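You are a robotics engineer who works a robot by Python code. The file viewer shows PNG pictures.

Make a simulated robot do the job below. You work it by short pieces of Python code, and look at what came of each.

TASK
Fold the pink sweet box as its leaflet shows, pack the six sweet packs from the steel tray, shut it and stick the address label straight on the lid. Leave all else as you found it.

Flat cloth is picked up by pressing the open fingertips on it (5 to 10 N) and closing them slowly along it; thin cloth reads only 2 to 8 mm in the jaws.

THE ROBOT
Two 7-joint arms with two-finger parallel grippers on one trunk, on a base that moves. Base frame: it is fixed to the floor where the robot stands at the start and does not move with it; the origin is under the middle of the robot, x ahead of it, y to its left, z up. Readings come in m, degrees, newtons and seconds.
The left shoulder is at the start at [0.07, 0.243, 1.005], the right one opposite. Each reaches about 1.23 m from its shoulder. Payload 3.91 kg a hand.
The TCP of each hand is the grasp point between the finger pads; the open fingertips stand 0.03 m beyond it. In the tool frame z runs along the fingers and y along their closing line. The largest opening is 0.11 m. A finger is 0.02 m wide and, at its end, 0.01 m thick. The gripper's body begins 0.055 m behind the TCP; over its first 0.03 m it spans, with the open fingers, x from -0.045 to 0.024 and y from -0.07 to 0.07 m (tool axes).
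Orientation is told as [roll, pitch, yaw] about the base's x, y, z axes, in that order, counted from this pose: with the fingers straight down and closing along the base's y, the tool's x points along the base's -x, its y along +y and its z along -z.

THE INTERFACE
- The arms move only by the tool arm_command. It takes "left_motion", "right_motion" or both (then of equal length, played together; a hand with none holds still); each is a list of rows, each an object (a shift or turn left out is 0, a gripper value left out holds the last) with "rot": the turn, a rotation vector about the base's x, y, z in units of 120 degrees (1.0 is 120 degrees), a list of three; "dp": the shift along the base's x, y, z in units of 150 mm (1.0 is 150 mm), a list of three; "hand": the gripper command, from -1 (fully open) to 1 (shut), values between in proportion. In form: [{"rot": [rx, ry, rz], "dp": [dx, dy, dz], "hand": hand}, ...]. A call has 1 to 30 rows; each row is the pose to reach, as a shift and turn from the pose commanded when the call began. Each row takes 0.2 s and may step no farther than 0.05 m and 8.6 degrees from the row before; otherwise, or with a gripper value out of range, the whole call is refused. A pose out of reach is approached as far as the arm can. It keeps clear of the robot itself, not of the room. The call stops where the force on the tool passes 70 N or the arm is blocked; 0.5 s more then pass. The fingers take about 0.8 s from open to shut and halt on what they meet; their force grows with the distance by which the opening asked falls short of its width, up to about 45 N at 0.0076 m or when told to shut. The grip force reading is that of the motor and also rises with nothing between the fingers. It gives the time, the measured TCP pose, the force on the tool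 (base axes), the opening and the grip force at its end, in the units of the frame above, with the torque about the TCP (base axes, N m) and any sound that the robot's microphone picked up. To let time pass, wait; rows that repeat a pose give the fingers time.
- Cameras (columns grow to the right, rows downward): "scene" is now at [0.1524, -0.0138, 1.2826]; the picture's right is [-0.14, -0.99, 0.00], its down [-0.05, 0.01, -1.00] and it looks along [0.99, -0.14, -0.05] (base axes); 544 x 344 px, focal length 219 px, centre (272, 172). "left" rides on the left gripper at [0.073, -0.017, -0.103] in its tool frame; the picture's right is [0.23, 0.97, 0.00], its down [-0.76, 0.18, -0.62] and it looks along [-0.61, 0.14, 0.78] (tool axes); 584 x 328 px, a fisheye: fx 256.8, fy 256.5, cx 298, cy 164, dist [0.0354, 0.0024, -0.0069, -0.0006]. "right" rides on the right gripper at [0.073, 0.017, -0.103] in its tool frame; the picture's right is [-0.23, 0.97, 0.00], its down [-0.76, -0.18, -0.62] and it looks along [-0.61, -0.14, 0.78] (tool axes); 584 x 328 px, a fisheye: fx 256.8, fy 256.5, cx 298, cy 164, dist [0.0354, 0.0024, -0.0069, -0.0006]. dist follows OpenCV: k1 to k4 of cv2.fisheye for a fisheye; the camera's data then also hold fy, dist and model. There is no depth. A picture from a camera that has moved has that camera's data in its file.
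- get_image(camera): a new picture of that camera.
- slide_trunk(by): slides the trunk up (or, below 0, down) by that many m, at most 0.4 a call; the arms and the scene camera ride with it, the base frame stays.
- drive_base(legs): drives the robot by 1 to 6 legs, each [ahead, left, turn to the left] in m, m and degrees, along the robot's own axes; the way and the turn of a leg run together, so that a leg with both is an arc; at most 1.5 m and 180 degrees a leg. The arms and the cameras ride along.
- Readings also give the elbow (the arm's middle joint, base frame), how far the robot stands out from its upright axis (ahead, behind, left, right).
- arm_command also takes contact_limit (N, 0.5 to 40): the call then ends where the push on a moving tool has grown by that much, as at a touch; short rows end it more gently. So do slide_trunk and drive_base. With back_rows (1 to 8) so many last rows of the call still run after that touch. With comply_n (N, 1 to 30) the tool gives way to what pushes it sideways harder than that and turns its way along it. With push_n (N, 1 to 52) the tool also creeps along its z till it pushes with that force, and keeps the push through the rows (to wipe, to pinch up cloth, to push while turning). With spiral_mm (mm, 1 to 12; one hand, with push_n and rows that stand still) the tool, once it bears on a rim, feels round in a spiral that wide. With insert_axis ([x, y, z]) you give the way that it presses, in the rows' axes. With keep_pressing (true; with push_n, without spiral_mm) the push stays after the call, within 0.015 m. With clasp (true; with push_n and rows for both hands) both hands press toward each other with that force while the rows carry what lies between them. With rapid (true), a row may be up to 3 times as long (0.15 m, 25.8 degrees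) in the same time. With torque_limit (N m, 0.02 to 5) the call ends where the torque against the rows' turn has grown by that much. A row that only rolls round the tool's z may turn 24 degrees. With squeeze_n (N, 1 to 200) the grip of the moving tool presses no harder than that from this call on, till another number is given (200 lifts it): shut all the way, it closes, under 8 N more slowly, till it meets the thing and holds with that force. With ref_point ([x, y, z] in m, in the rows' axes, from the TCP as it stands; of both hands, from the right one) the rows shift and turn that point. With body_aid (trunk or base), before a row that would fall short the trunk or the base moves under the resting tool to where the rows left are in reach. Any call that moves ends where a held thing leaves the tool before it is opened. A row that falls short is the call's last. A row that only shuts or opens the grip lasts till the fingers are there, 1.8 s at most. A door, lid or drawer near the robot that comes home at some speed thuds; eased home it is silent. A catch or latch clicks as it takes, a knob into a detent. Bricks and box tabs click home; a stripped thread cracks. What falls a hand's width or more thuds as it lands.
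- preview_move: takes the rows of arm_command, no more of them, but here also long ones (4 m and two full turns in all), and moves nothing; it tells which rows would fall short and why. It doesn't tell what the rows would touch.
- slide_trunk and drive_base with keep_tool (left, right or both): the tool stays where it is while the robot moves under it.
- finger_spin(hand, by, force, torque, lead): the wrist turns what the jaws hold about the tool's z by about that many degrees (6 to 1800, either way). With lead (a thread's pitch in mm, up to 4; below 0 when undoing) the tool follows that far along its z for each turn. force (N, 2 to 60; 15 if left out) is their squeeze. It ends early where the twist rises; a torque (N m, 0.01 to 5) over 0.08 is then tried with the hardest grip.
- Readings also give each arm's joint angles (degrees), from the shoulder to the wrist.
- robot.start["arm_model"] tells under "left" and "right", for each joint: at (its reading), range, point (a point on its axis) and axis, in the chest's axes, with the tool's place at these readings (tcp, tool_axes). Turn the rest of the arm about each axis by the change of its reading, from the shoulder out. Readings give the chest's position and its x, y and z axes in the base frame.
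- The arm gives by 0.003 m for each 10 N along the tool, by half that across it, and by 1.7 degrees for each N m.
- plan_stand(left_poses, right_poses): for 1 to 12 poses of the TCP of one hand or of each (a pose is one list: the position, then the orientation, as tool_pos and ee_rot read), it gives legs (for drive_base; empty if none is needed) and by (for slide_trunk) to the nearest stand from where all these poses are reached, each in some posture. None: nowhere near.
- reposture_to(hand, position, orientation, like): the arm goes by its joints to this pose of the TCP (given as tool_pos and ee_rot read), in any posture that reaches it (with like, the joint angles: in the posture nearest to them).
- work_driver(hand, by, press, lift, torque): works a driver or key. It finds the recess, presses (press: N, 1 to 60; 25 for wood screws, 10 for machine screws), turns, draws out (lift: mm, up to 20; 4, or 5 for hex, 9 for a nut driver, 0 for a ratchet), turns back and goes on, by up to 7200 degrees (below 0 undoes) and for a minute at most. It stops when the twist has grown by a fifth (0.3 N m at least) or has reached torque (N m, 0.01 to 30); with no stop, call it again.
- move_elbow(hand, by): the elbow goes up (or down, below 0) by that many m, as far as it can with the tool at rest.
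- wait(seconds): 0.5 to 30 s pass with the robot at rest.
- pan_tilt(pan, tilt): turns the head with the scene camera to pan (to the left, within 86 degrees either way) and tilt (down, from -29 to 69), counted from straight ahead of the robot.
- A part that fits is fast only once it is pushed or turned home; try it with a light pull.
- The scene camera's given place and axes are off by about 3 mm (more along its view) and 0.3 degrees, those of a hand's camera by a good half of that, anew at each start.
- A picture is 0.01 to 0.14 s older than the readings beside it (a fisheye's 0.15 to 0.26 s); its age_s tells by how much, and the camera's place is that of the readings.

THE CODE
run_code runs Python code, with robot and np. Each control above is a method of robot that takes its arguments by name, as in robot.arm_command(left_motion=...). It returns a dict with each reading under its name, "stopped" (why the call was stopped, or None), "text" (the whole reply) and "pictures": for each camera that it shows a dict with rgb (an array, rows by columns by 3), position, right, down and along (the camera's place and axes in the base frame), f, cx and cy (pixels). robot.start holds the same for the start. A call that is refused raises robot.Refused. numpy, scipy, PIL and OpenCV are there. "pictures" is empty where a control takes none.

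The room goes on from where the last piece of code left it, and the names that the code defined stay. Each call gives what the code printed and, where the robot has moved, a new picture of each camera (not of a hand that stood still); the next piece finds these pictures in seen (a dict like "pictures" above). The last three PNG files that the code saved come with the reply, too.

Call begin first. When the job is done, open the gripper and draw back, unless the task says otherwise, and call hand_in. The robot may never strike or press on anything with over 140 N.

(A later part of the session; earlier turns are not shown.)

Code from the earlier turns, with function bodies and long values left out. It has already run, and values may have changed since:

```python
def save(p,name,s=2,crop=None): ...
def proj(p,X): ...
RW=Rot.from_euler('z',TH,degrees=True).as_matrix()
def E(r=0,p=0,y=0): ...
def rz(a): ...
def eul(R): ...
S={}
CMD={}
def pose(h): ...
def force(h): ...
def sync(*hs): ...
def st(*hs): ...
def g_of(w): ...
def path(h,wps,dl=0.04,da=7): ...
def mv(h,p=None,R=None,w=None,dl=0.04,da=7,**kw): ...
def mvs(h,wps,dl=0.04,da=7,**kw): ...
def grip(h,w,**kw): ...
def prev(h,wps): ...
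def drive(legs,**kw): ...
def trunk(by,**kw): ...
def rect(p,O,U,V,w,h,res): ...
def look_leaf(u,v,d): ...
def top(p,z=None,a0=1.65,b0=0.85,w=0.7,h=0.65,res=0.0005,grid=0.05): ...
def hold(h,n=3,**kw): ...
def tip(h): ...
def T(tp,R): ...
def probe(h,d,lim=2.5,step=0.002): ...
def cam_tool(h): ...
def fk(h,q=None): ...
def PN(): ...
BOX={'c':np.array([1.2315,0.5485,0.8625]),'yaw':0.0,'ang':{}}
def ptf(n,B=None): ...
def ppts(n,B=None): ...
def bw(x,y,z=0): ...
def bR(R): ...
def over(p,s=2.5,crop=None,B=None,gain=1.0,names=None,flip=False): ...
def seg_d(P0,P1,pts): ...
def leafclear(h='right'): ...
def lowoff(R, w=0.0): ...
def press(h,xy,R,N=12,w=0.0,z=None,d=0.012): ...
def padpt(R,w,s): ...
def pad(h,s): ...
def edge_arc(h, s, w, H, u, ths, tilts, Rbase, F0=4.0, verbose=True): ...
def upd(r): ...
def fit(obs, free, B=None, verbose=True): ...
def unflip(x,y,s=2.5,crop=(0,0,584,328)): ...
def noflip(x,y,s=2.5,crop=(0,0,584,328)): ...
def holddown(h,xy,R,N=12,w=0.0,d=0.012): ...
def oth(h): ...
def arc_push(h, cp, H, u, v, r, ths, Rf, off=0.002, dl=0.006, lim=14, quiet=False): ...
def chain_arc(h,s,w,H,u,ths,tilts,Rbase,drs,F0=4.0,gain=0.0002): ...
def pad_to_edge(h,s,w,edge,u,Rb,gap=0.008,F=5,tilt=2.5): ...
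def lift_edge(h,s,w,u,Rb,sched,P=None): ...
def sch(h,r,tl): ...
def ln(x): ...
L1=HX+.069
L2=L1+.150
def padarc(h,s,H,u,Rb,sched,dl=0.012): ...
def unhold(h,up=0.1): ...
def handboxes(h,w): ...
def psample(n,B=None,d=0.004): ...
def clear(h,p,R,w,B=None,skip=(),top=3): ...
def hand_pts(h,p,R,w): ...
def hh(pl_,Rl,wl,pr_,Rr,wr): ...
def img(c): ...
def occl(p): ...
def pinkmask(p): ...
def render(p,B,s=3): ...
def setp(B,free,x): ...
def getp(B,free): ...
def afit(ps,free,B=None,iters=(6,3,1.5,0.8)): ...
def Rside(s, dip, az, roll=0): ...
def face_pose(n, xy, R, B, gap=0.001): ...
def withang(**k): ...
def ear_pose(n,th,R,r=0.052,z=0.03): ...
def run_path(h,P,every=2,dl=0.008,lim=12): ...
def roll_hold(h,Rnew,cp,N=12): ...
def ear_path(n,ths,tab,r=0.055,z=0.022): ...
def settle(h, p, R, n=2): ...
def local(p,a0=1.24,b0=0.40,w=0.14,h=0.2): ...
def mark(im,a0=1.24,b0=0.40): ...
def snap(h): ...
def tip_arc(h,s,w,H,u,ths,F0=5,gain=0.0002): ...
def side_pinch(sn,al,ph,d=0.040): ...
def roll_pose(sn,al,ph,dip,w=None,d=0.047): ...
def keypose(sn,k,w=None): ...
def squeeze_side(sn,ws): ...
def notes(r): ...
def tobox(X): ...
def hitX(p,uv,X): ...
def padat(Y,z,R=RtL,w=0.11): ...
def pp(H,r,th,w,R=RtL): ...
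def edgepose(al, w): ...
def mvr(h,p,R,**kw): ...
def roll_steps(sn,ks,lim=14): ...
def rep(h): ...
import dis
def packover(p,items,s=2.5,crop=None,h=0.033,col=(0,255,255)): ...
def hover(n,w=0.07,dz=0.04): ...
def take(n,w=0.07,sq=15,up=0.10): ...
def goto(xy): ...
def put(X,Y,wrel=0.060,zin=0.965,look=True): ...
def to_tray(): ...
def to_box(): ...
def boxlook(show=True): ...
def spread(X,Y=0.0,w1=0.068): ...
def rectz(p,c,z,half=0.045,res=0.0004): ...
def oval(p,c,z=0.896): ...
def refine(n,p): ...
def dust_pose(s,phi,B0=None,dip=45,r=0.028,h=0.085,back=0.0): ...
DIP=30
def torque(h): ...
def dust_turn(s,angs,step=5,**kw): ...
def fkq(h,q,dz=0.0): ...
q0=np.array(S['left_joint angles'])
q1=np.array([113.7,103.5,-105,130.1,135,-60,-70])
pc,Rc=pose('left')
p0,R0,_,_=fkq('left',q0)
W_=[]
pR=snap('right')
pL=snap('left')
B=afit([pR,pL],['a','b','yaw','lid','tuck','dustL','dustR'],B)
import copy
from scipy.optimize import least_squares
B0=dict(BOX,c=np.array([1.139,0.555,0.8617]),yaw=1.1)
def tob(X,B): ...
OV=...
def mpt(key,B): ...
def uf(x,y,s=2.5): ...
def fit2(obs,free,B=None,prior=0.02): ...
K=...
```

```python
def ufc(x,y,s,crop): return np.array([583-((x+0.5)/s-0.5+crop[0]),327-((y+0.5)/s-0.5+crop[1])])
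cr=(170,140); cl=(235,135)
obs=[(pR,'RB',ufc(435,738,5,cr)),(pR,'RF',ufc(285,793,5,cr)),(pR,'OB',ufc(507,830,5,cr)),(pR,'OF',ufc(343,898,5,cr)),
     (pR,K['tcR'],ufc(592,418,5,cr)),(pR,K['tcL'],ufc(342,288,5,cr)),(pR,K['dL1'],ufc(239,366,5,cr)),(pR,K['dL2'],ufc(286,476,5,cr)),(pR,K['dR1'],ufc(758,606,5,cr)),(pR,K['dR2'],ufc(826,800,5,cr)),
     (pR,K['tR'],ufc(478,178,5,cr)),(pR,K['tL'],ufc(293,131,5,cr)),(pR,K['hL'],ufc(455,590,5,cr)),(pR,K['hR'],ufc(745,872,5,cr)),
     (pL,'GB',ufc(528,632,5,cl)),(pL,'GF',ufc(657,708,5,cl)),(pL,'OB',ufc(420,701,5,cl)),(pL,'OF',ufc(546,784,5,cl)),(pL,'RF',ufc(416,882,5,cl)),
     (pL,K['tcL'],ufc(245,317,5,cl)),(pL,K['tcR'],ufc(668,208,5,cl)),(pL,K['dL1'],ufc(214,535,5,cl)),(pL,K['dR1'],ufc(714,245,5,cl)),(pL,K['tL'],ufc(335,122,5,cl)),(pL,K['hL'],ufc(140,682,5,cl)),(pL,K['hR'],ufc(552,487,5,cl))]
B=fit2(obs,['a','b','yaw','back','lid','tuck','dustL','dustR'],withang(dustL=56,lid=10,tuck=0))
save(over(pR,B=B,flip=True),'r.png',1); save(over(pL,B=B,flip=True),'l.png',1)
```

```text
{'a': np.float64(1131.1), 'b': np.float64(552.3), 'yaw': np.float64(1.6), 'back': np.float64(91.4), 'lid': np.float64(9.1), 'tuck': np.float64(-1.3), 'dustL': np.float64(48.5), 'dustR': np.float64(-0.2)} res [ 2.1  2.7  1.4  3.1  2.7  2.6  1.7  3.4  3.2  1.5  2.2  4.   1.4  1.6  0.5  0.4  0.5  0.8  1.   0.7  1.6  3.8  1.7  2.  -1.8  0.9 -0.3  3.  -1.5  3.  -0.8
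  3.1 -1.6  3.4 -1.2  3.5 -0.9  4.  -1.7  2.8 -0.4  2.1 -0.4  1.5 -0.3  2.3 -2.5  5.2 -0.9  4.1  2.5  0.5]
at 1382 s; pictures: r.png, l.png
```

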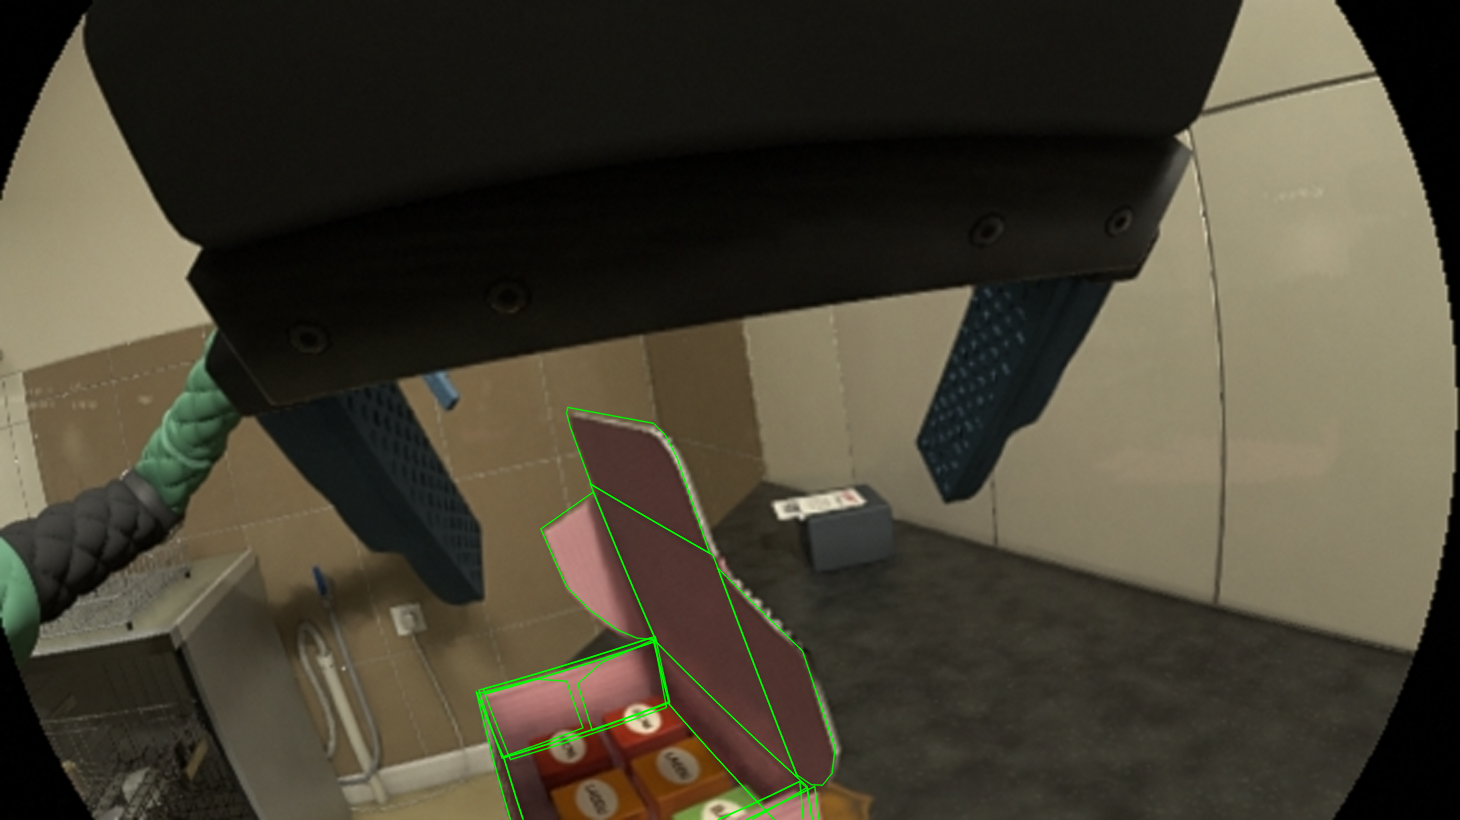

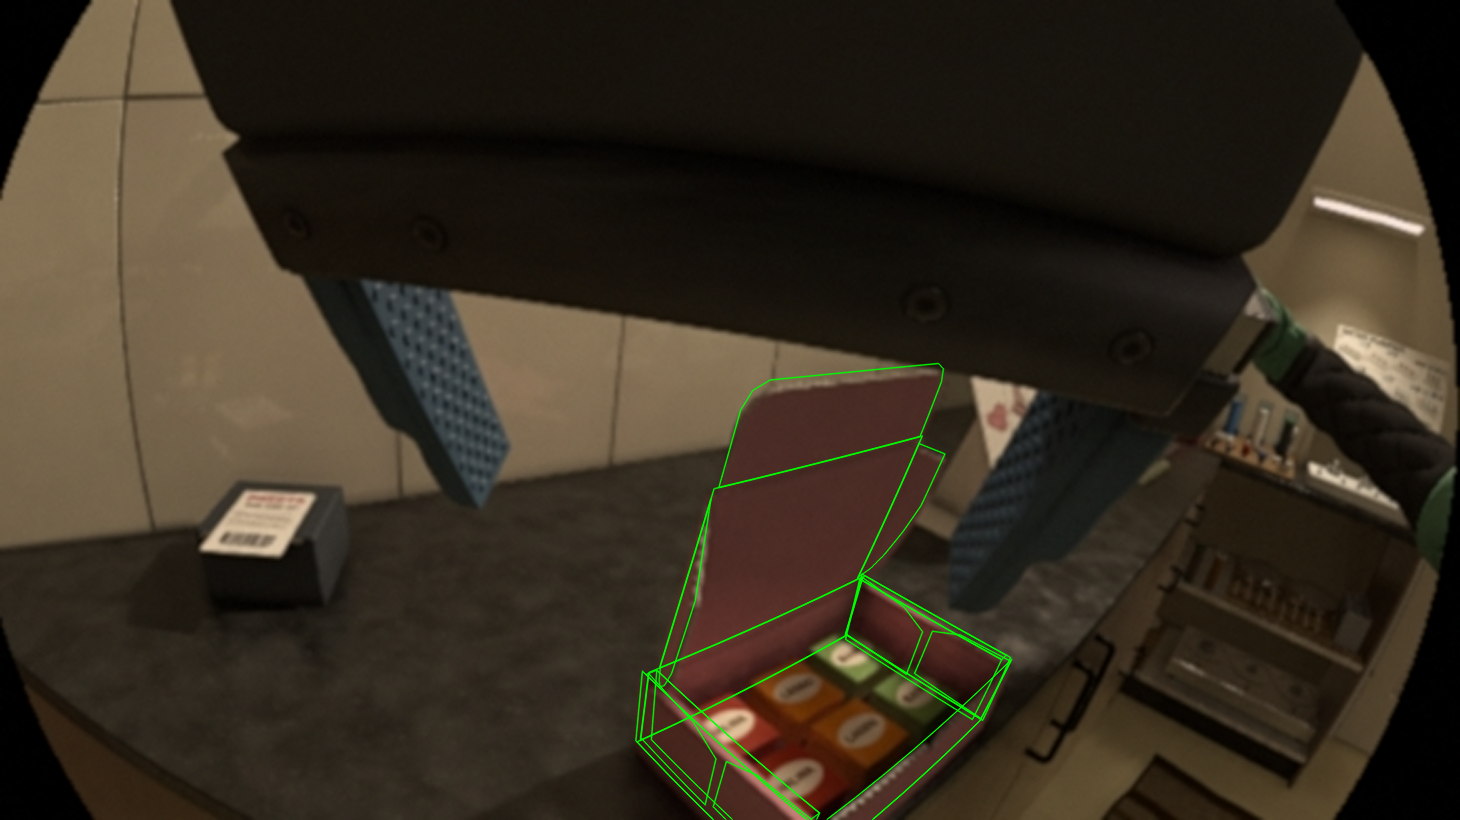

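```python
BOX.update(copy.deepcopy(B)); BOX['ang']['tuck']=0
def oor(): return 'out of reach' in S['text']
def dust_turn(s,angs,step=5,**kw):
    hn='left' if s>0 else 'right'
    for a0,a1 in zip(angs[:-1],angs[1:]):
        n=max(1,int(np.ceil(abs(a1-a0)/step)))
        W_=[(*dust_pose(s,a,dip=DIP,h=0.088)[:2],None) for a in np.linspace(a0,a1,n+1)[1:]]
        mvs(hn,W_,**kw)
        if S['stopped'] or oor(): print('stop',S['stopped']); sync(hn); return False
        hold(hn,3)
        F=force(hn); print(a1,'F',F.round(1),'Tq',torque(hn).round(2),'w',S[hn+'_width'],S[hn+'_joint angles'])
        if np.linalg.norm(F)>12: print('high force'); return False
    return True
for phi in (48,90,128):
    p,R,Bx=dust_pose(1,phi,dip=DIP,h=0.088); print(phi,eul(R),clear('left',p,R,0.002,Bx,skip=[('tip','dustL'),('fing','dustL')]))
p,R,Bx=dust_pose(1,48,back=0.06,dip=DIP,h=0.088)
mv('left',p,R,0.04); settle('left',p,R); st()
prev('left',[(*dust_pose(1,a,dip=DIP,h=0.088)[:2],None) for a in range(48,130,4)])
pL=snap('left'); save(over(pL,flip=True),'l.png',1)
```

```text
48 [ 3.6832 -3.6106 -2.7859] [(23, 'tip-1', 'lid'), (23, 'tip+1', 'lid'), (39, 'body', 'dustL')]
90 [-3.5481 -1.4761 38.8846] [(23, 'tip-1', 'lid'), (23, 'tip+1', 'lid'), (39, 'body', 'dustL')]
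128 [-7.3806  4.1938 76.1948] [(11, 'tip-1', 'lid'), (18, 'body', 'tuck'), (19, 'tip+1', 'lid')]
left p [1.0994 0.7319 1.0475] rpy [ 3.8 -3.5 -2.7] F [-0.1  0.  -0.5] w 0.0396 g 0.1 q [114.0, 72.3, -97.0, 125.2, 99.6, -99.3, 50.2]
right p [1.1299 0.299  1.1579] rpy [ -0.2 -45.   75. ] F [0.5 0.1 0.2] w 0.1097 g 0.0 q [107.6, 51.4, -83.6, 123.5, 110.2, -55.0, -0.4]
every row is in reach
at 1389 s; pictures: scene, left, l.png
```

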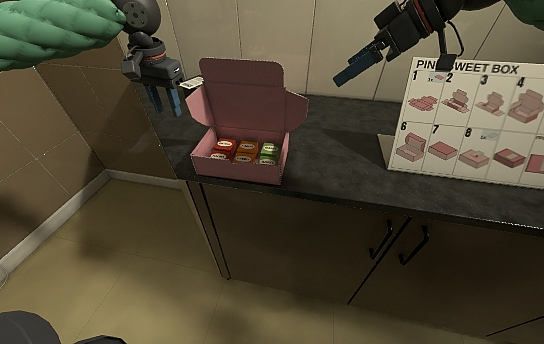

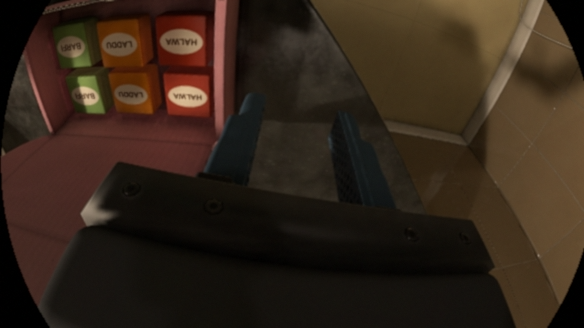

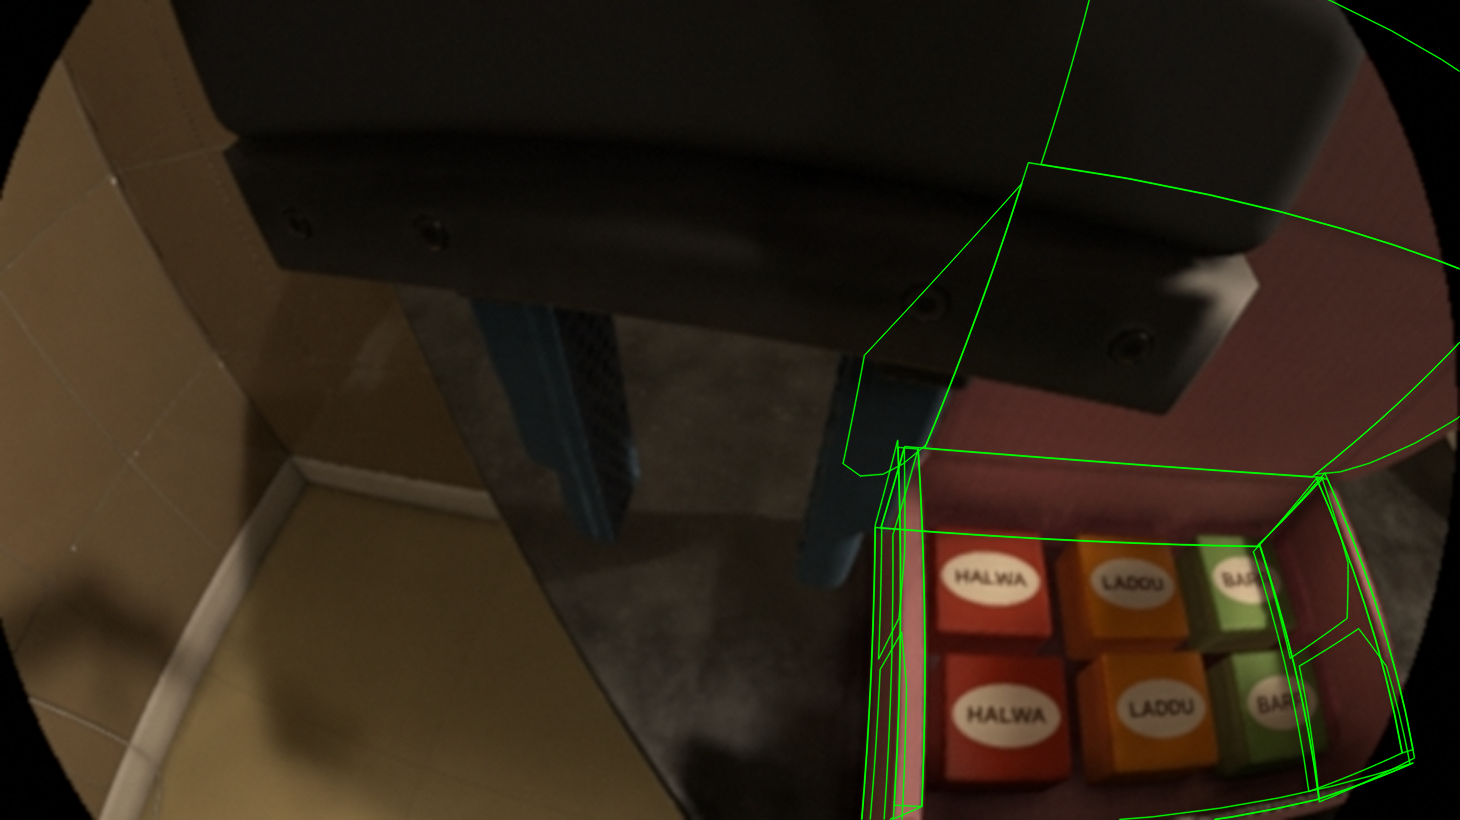

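```python
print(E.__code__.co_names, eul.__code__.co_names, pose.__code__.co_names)
R0=np.diag([-1.,1,-1]); print(E())
# which globals do my helpers read?
import types
used={}
for k,v in list(globals().items()):
    if isinstance(v,types.FunctionType) and v.__code__.co_filename.startswith('code'):
        def names(c):
            s={i.argval for i in dis.get_instructions(c) if i.opname=='LOAD_GLOBAL'}
            for cc in c.co_consts:
                if hasattr(cc,'co_code'): s|=names(cc)
            return s
        for n in names(v.__code__):
            if n in globals() and not callable(globals()[n]) and not isinstance(globals()[n],types.ModuleType): used.setdefault(n,[]).append(k)
for n,v in used.items(): print(n,v[:8],str(globals()[n])[:80].replace('\n',' '))
```

```text
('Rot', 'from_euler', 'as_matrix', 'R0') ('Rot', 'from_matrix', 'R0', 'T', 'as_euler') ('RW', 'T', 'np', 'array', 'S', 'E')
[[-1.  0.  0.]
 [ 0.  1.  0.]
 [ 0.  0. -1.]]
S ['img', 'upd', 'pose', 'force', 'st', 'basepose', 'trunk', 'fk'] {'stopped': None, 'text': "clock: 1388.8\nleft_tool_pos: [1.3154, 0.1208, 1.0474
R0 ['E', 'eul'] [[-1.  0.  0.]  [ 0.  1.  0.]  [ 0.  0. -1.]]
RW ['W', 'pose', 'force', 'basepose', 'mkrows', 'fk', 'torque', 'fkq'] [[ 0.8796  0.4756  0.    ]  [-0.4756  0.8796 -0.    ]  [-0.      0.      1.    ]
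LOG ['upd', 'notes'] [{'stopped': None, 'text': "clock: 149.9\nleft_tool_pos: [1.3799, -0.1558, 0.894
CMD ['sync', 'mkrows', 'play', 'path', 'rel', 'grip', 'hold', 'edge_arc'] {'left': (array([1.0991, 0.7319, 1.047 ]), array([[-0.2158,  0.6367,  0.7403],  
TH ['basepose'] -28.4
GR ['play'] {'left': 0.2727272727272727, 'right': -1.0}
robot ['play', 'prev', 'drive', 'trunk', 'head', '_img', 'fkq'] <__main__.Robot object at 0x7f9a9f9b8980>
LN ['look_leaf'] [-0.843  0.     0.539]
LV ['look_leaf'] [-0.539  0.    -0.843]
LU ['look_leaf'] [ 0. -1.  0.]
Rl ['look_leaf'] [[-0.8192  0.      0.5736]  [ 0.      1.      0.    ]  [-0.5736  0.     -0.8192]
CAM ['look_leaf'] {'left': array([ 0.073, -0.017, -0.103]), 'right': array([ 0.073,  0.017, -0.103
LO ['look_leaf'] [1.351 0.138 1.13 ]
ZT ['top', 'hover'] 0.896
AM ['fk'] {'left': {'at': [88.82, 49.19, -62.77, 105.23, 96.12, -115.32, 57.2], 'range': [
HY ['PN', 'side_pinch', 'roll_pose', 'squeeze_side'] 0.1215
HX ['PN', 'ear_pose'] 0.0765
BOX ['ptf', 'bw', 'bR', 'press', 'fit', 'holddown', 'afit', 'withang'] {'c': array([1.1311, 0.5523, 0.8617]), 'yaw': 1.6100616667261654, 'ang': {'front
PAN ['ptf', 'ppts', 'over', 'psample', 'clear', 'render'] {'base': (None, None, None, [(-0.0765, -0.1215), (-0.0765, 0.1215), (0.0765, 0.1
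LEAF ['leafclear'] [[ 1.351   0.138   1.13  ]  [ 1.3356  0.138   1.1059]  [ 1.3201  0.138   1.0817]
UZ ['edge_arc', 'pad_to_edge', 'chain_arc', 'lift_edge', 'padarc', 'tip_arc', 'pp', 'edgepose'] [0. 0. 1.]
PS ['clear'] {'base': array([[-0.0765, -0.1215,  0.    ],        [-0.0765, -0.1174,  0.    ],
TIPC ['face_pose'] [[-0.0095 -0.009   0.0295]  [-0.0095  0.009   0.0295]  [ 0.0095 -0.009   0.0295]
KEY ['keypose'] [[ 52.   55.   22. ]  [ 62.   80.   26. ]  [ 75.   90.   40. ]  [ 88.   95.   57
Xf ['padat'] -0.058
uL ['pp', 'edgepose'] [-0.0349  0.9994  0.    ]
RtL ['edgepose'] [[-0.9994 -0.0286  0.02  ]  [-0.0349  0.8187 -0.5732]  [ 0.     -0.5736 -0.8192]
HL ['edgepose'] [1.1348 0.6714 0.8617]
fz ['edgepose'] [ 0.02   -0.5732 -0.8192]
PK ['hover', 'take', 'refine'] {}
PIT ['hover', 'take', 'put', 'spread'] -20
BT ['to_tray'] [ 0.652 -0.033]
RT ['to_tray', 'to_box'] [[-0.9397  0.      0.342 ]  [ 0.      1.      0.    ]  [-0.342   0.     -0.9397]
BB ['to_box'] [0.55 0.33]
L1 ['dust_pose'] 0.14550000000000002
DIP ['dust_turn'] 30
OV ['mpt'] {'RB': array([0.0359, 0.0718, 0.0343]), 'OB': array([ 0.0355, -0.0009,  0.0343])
at 1389 s; pictures: none, as the robot has not moved
```

```python
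ZT=0.8607
sync('left'); sync('right')
p,R,Bx=dust_pose(1,48,back=0.065,dip=DIP,h=0.088); print(eul(R))
for wp in path('left',[(p,R,None)])[::2]: print(clear('left',wp[0],wp[1],0.04,top=1),end=' ')
mv('left',p,R,0.04); settle('left',p,R); st()
prev('left',[(*dust_pose(1,a,dip=DIP,h=0.088)[:2],None) for a in range(48,130,4)])
pL=snap('left'); save(over(pL,flip=True),'l.png',1)
```

```text
[ 18.1756 -66.8472 -56.701 ]
[(27, 'tip-1', 'dustL')] [(25, 'tip-1', 'dustL')] [(23, 'tip-1', 'dustL')] [(23, 'tip-1', 'dustL')] [(24, 'tip-1', 'dustL')] [(28, 'tip-1', 'dustL')] left p [1.0951 0.7341 1.0491] rpy [ 18.1 -66.9 -56.6] F [ 0.1  0.  -0.4] w 0.0396 g 0.1 q [104.9, 97.0, -97.2, 136.8, 88.0, -28.3, -1.1]
right p [1.13   0.299  1.1579] rpy [ -0.2 -45.   75. ] F [-0.1  0.4  0.3] w 0.1097 g 0.1 q [107.6, 51.3, -83.5, 123.1, 110.5, -55.2, -0.6]
left hand would fall short: row 10, 11, 12, 13, 14, 15, 16, 17, 18, 19 (row 10: joint 4 at its end (1 is at the shoulder); short by 0.004 m and 4.0 degrees; another posture of the arm reaches the last pose; with body_aid the robot looks for a place from which the rows are in reach)
at 1395 s; pictures: scene, left, l.png
```

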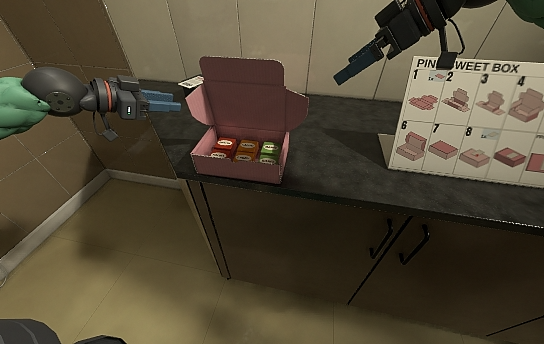

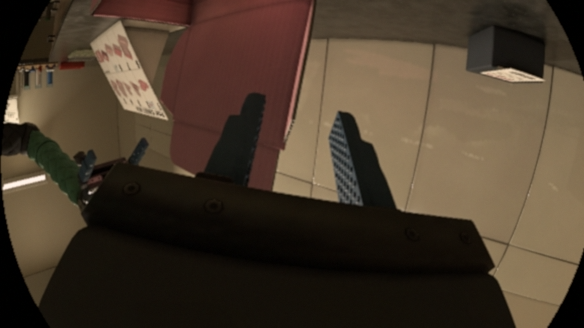

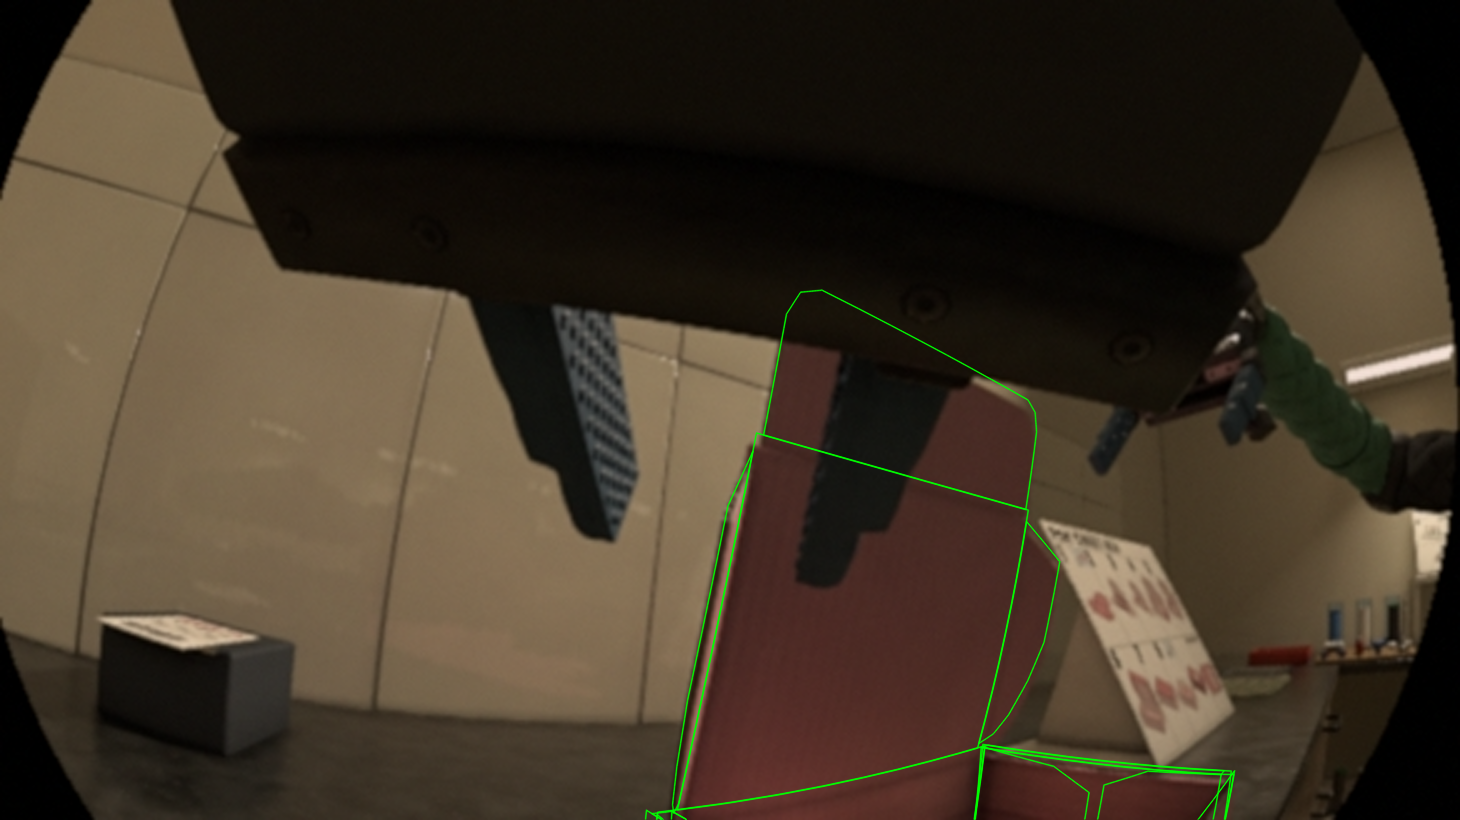

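```python
drive([[-0.10,0,0]],keep_tool='both'); sync('left'); sync('right')
p,R,Bx=dust_pose(1,48,back=0.065,dip=DIP,h=0.088)
settle('left',p,R); st()
prev('left',[(*dust_pose(1,a,dip=DIP,h=0.088)[:2],None) for a in range(48,132,4)])
pL=snap('left'); pR=snap('right'); save(over(pL,flip=True),'l.png',1); save(over(pR,flip=True),'r.png',1)
```

```text
base [ 0.3975  0.3472 -0.2   ]  None
left p [1.0953 0.7348 1.0481] rpy [ 18.1 -67.  -56.7] F [-0.6  0.3 -0.2] w 0.0396 g 0.1 q [101.5, 86.6, -96.1, 125.9, 88.3, -25.6, -2.1]
right p [1.1265 0.2984 1.1585] rpy [  0.  -45.   75.1] F [ 0.2 -0.2 -0.2] w 0.1097 g 0.2 q [104.5, 46.7, -83.3, 110.8, 112.5, -57.5, -10.0]
every row is in reach
at 1403 s; pictures: scene, right, l.png, r.png
```

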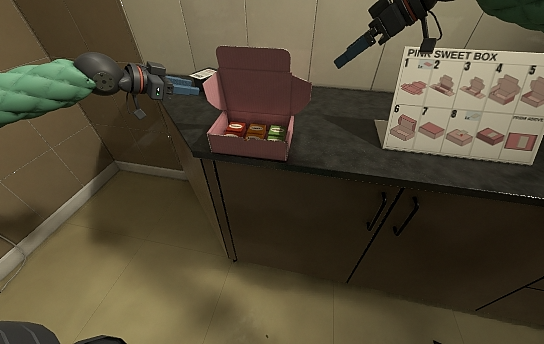

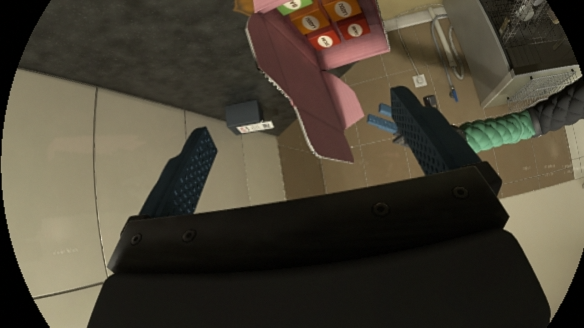

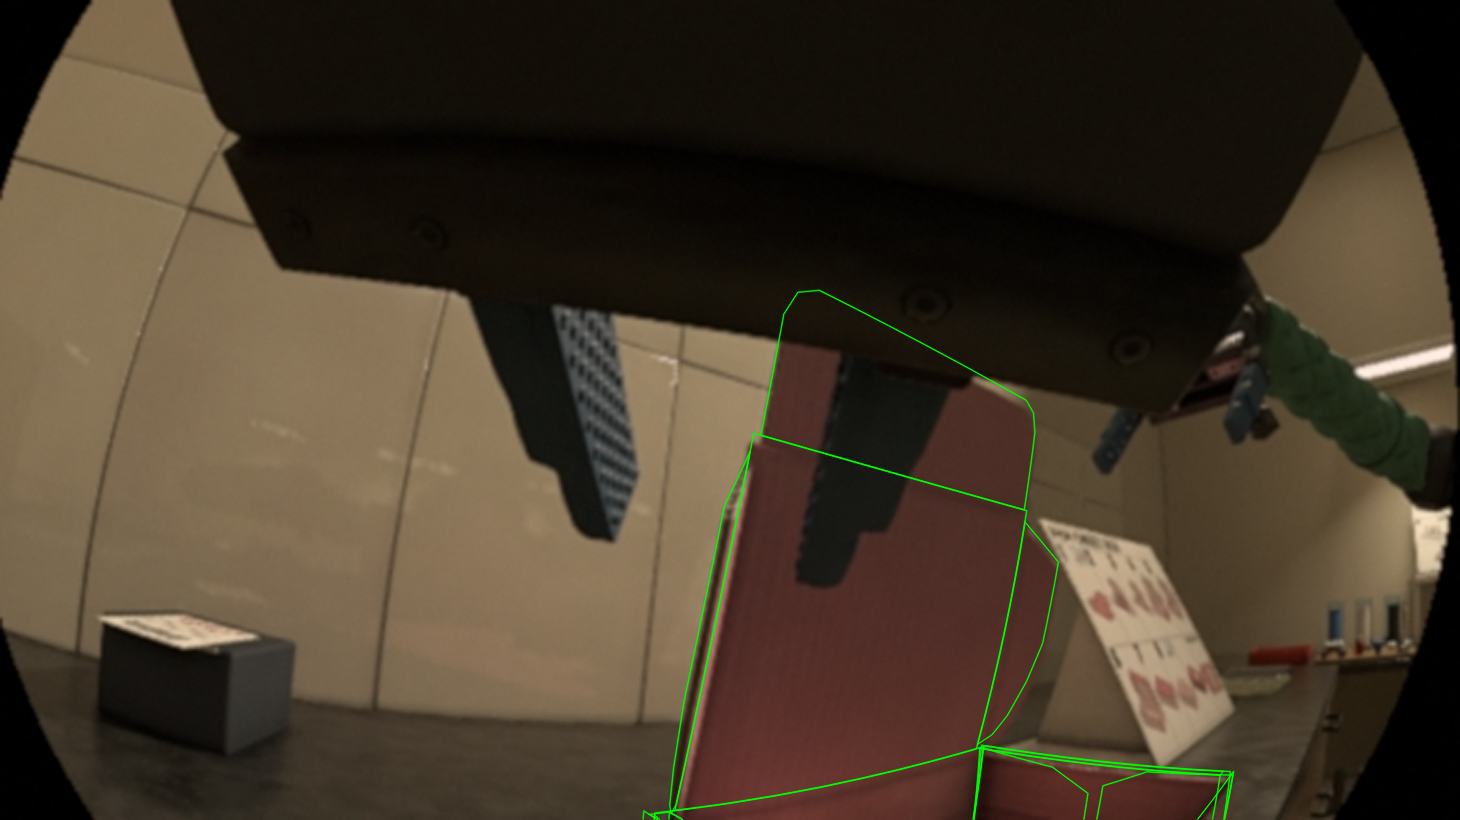

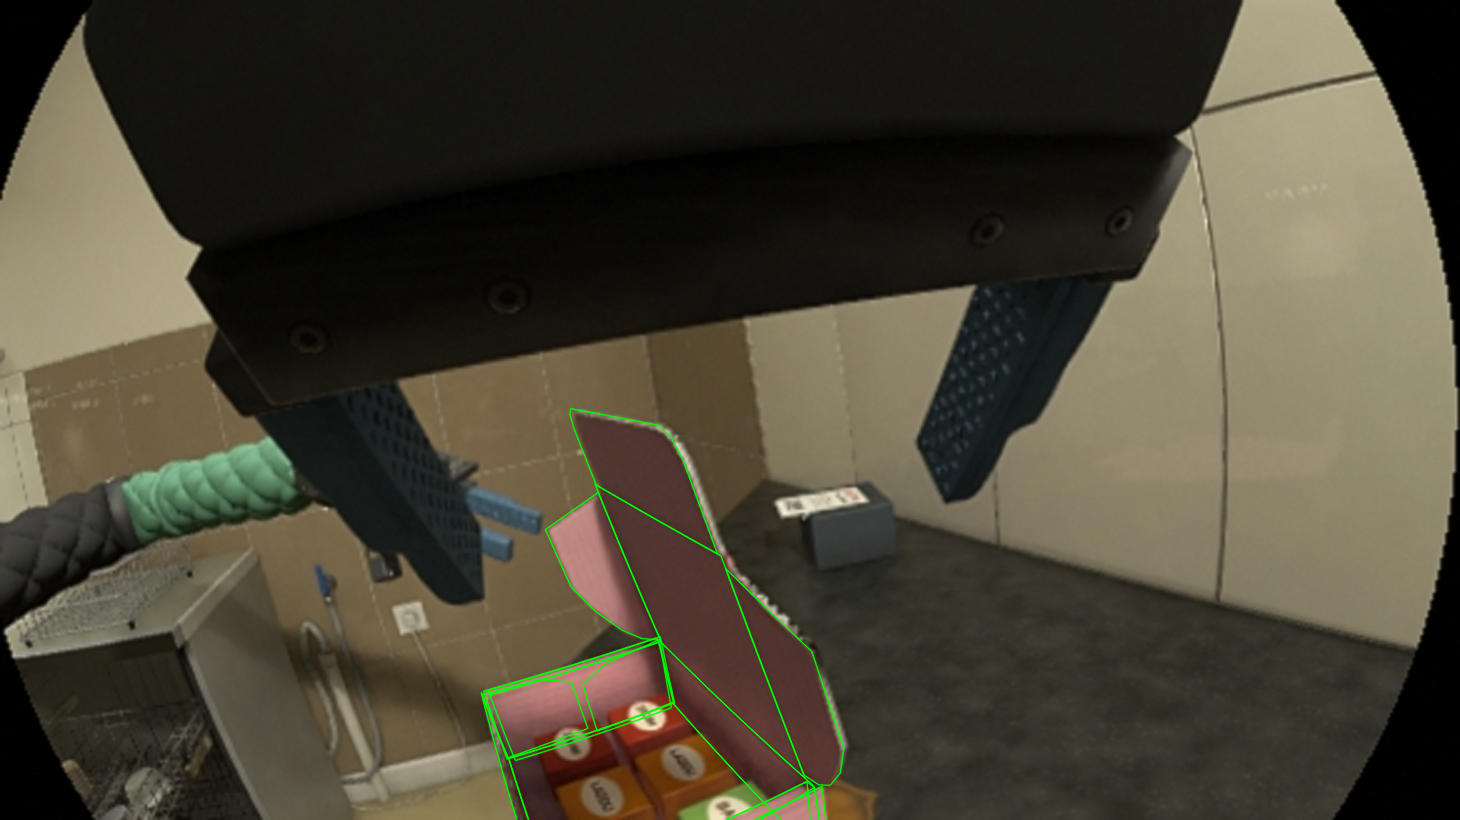

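```python
p,R,Bx=dust_pose(1,49,dip=DIP,h=0.088)
mv('left',p,R,0.03,dl=0.008,contact_limit=3); print(S['stopped'])
settle('left',p,R)
grip('left',0.012); grip('left',0.0,squeeze_n=30); hold('left',3)
print(S['left_width'],S['left_grip_force'],force('left'),torque('left'))
ok=dust_turn(1,[49,70,90,108,124])
pR=img('right'); pL=snap('left'); save(over(pL,B=withang(dustL=124),flip=True),'r0.png',1)
if ok:
    ok=dust_turn(1,[124,105,92])
    grip('left',0.035); hold('left',4)
pR=img('right'); pL=snap('left'); B=withang(dustL=92)
save(over(pR,B=B,flip=True),'r.png',1); save(over(pL,B=B,flip=True),'l.png',1)
```

```text
None
0.0024 28.0 [-0.3069  1.1983  0.5   ] [0.0946 0.1194 0.02  ]
70 F [ 0.7  0.8 -0.8] Tq [0.09 0.15 0.05] w 0.0024 [90.7, 77.3, -89.2, 130.6, 32.9, -41.4, 60.2]
90 F [-0.   2.4  0.8] Tq [ 0.1  -0.04  0.09] w 0.0024 [87.4, 70.2, -86.1, 134.0, 21.5, -67.5, 80.0]
108 F [0.1 0.9 0.5] Tq [0.14 0.17 0.  ] w 0.0024 [87.7, 61.7, -85.8, 133.0, 20.3, -90.3, 91.0]
124 F [-0.2  2.2 -0.4] Tq [ 0.2   0.04 -0.05] w 0.0024 [88.8, 54.1, -85.8, 129.0, 22.2, -107.7, 99.7]
105 F [-1.2 -1.1  2.1] Tq [ 0.13 -0.02 -0.04] w 0.0024 [88.7, 63.2, -86.6, 133.4, 20.6, -86.4, 89.3]
92 F [ 0.8 -1.7  2.9] Tq [ 0.08 -0.21 -0.09] w 0.0024 [87.9, 69.4, -86.4, 134.0, 21.1, -69.7, 81.1]
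at 1428 s; pictures: scene, left, r0.png, r.png, l.png
```

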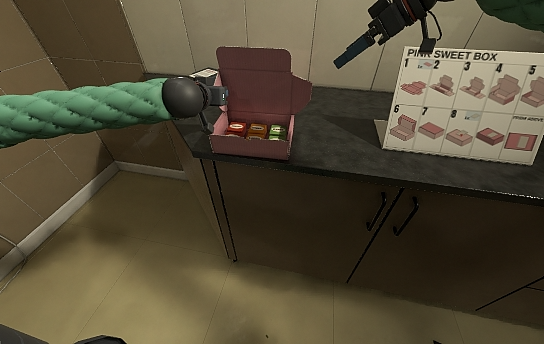

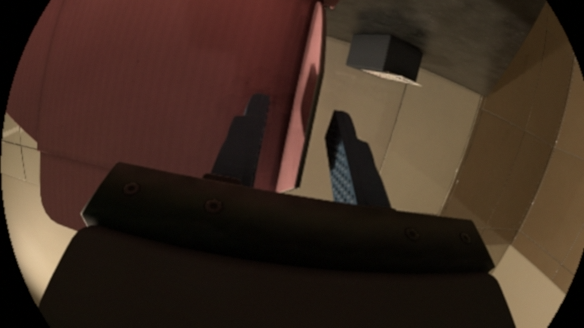

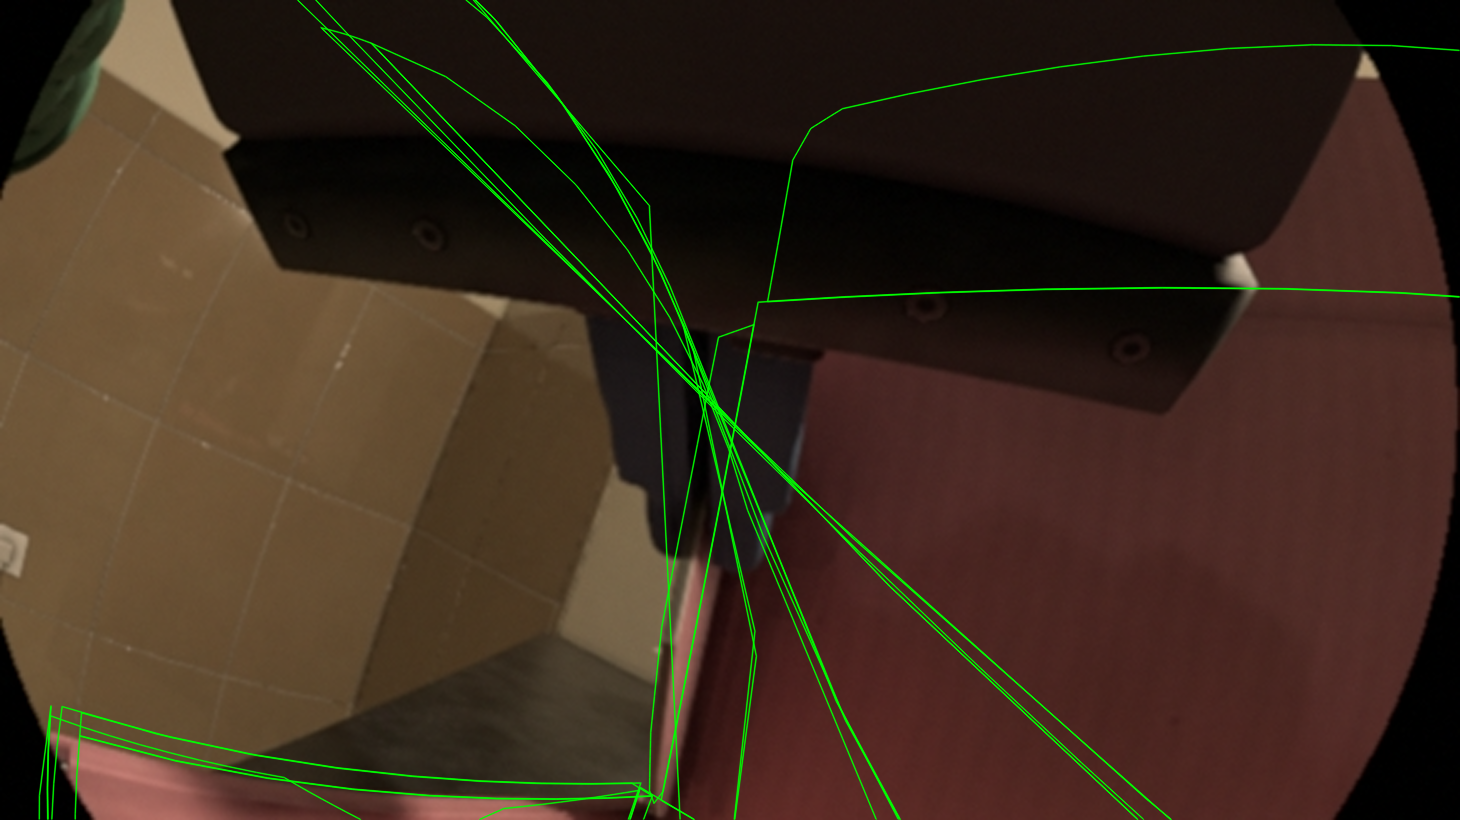

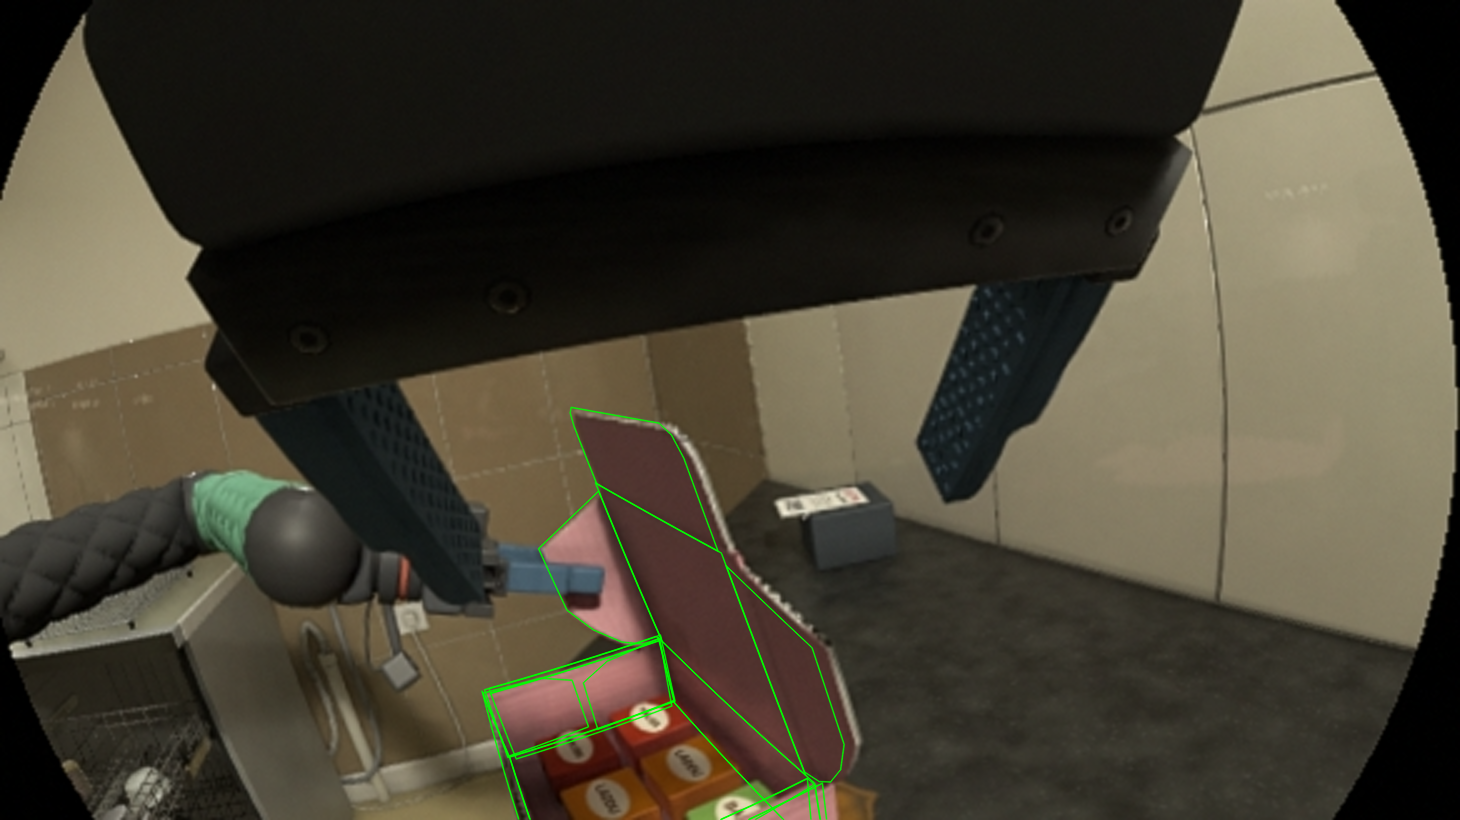

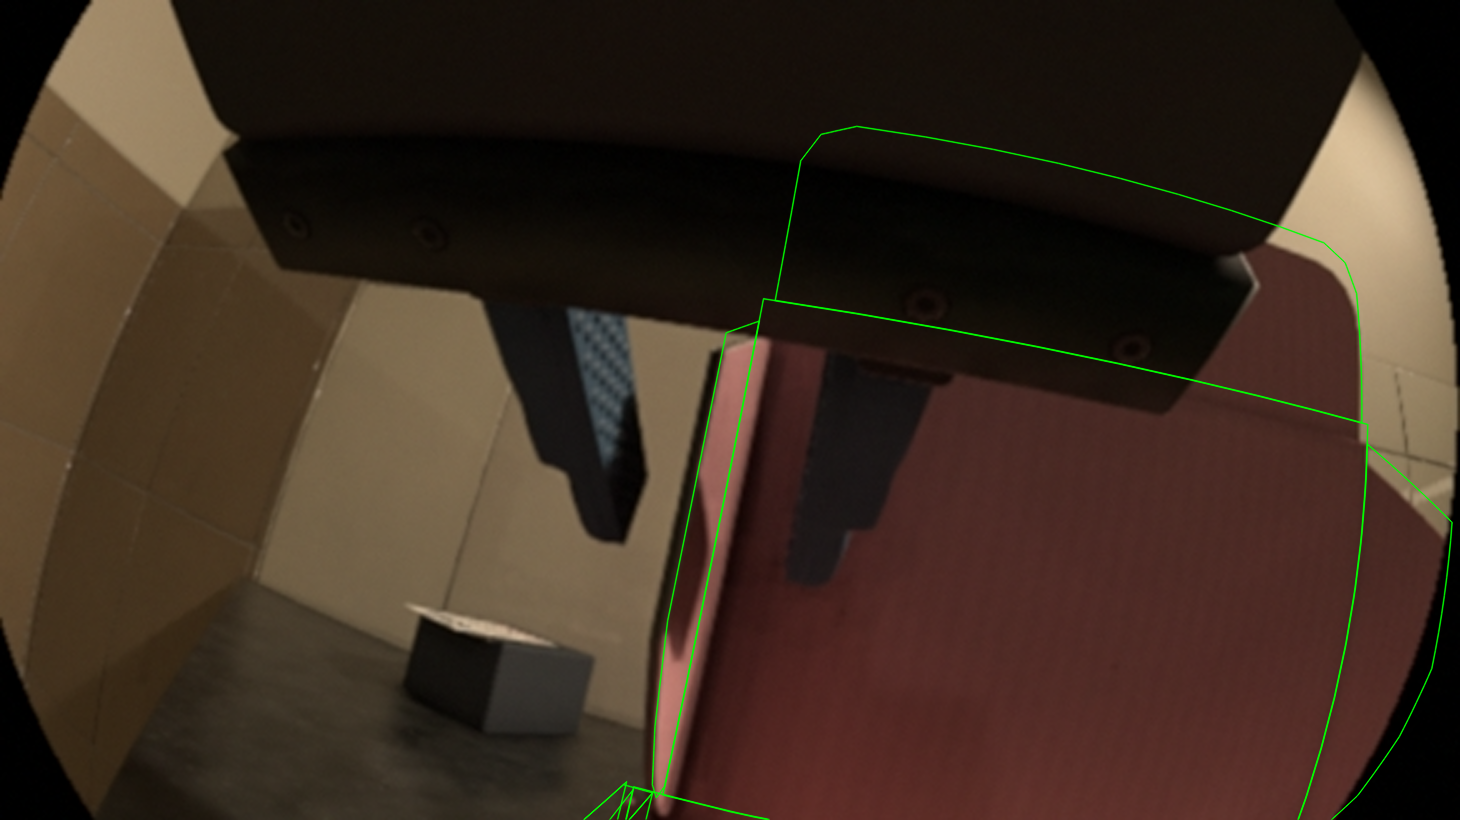

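```python
BOX['ang']['dustL']=87
p,R=CMD['left'][:2]
mv('left',p-0.07*R[:,2],R,dl=0.012)
pL0=snap('left')
W_=[([1.02,0.72,1.10],E(0,-55,-25),0.11),([1.04,0.80,1.16],E(0,-40,-50),0.11)]
prev('left',W_); mvs('left',W_); st()
pL=snap('left'); pR=snap('right')
save(pL0['rgb'][::-1,::-1].copy(),'l0.png',3,crop=(220,110,584,328))
save(pR['rgb'][::-1,::-1].copy(),'r.png',5,crop=(170,140,370,328))
save(pL['rgb'][::-1,::-1].copy(),'l.png',5,crop=(235,135,425,328))
```

```text
every row is in reach
left p [1.0388 0.7997 1.1591] rpy [ -0.2 -40.1 -49.9] F [ 0.5 -1.6  0.1] w 0.1098 g 0.0 q [100.3, 84.0, -73.6, 116.3, 113.2, -74.0, -14.2]
right p [1.1258 0.2981 1.1584] rpy [ -0.3 -45.1  75. ] F [0.1 0.6 0. ] w 0.1097 g 0.0 q [104.4, 46.8, -83.5, 110.9, 112.4, -57.4, -10.0]
at 1435 s; pictures: scene, left, l0.png, r.png, l.png
```

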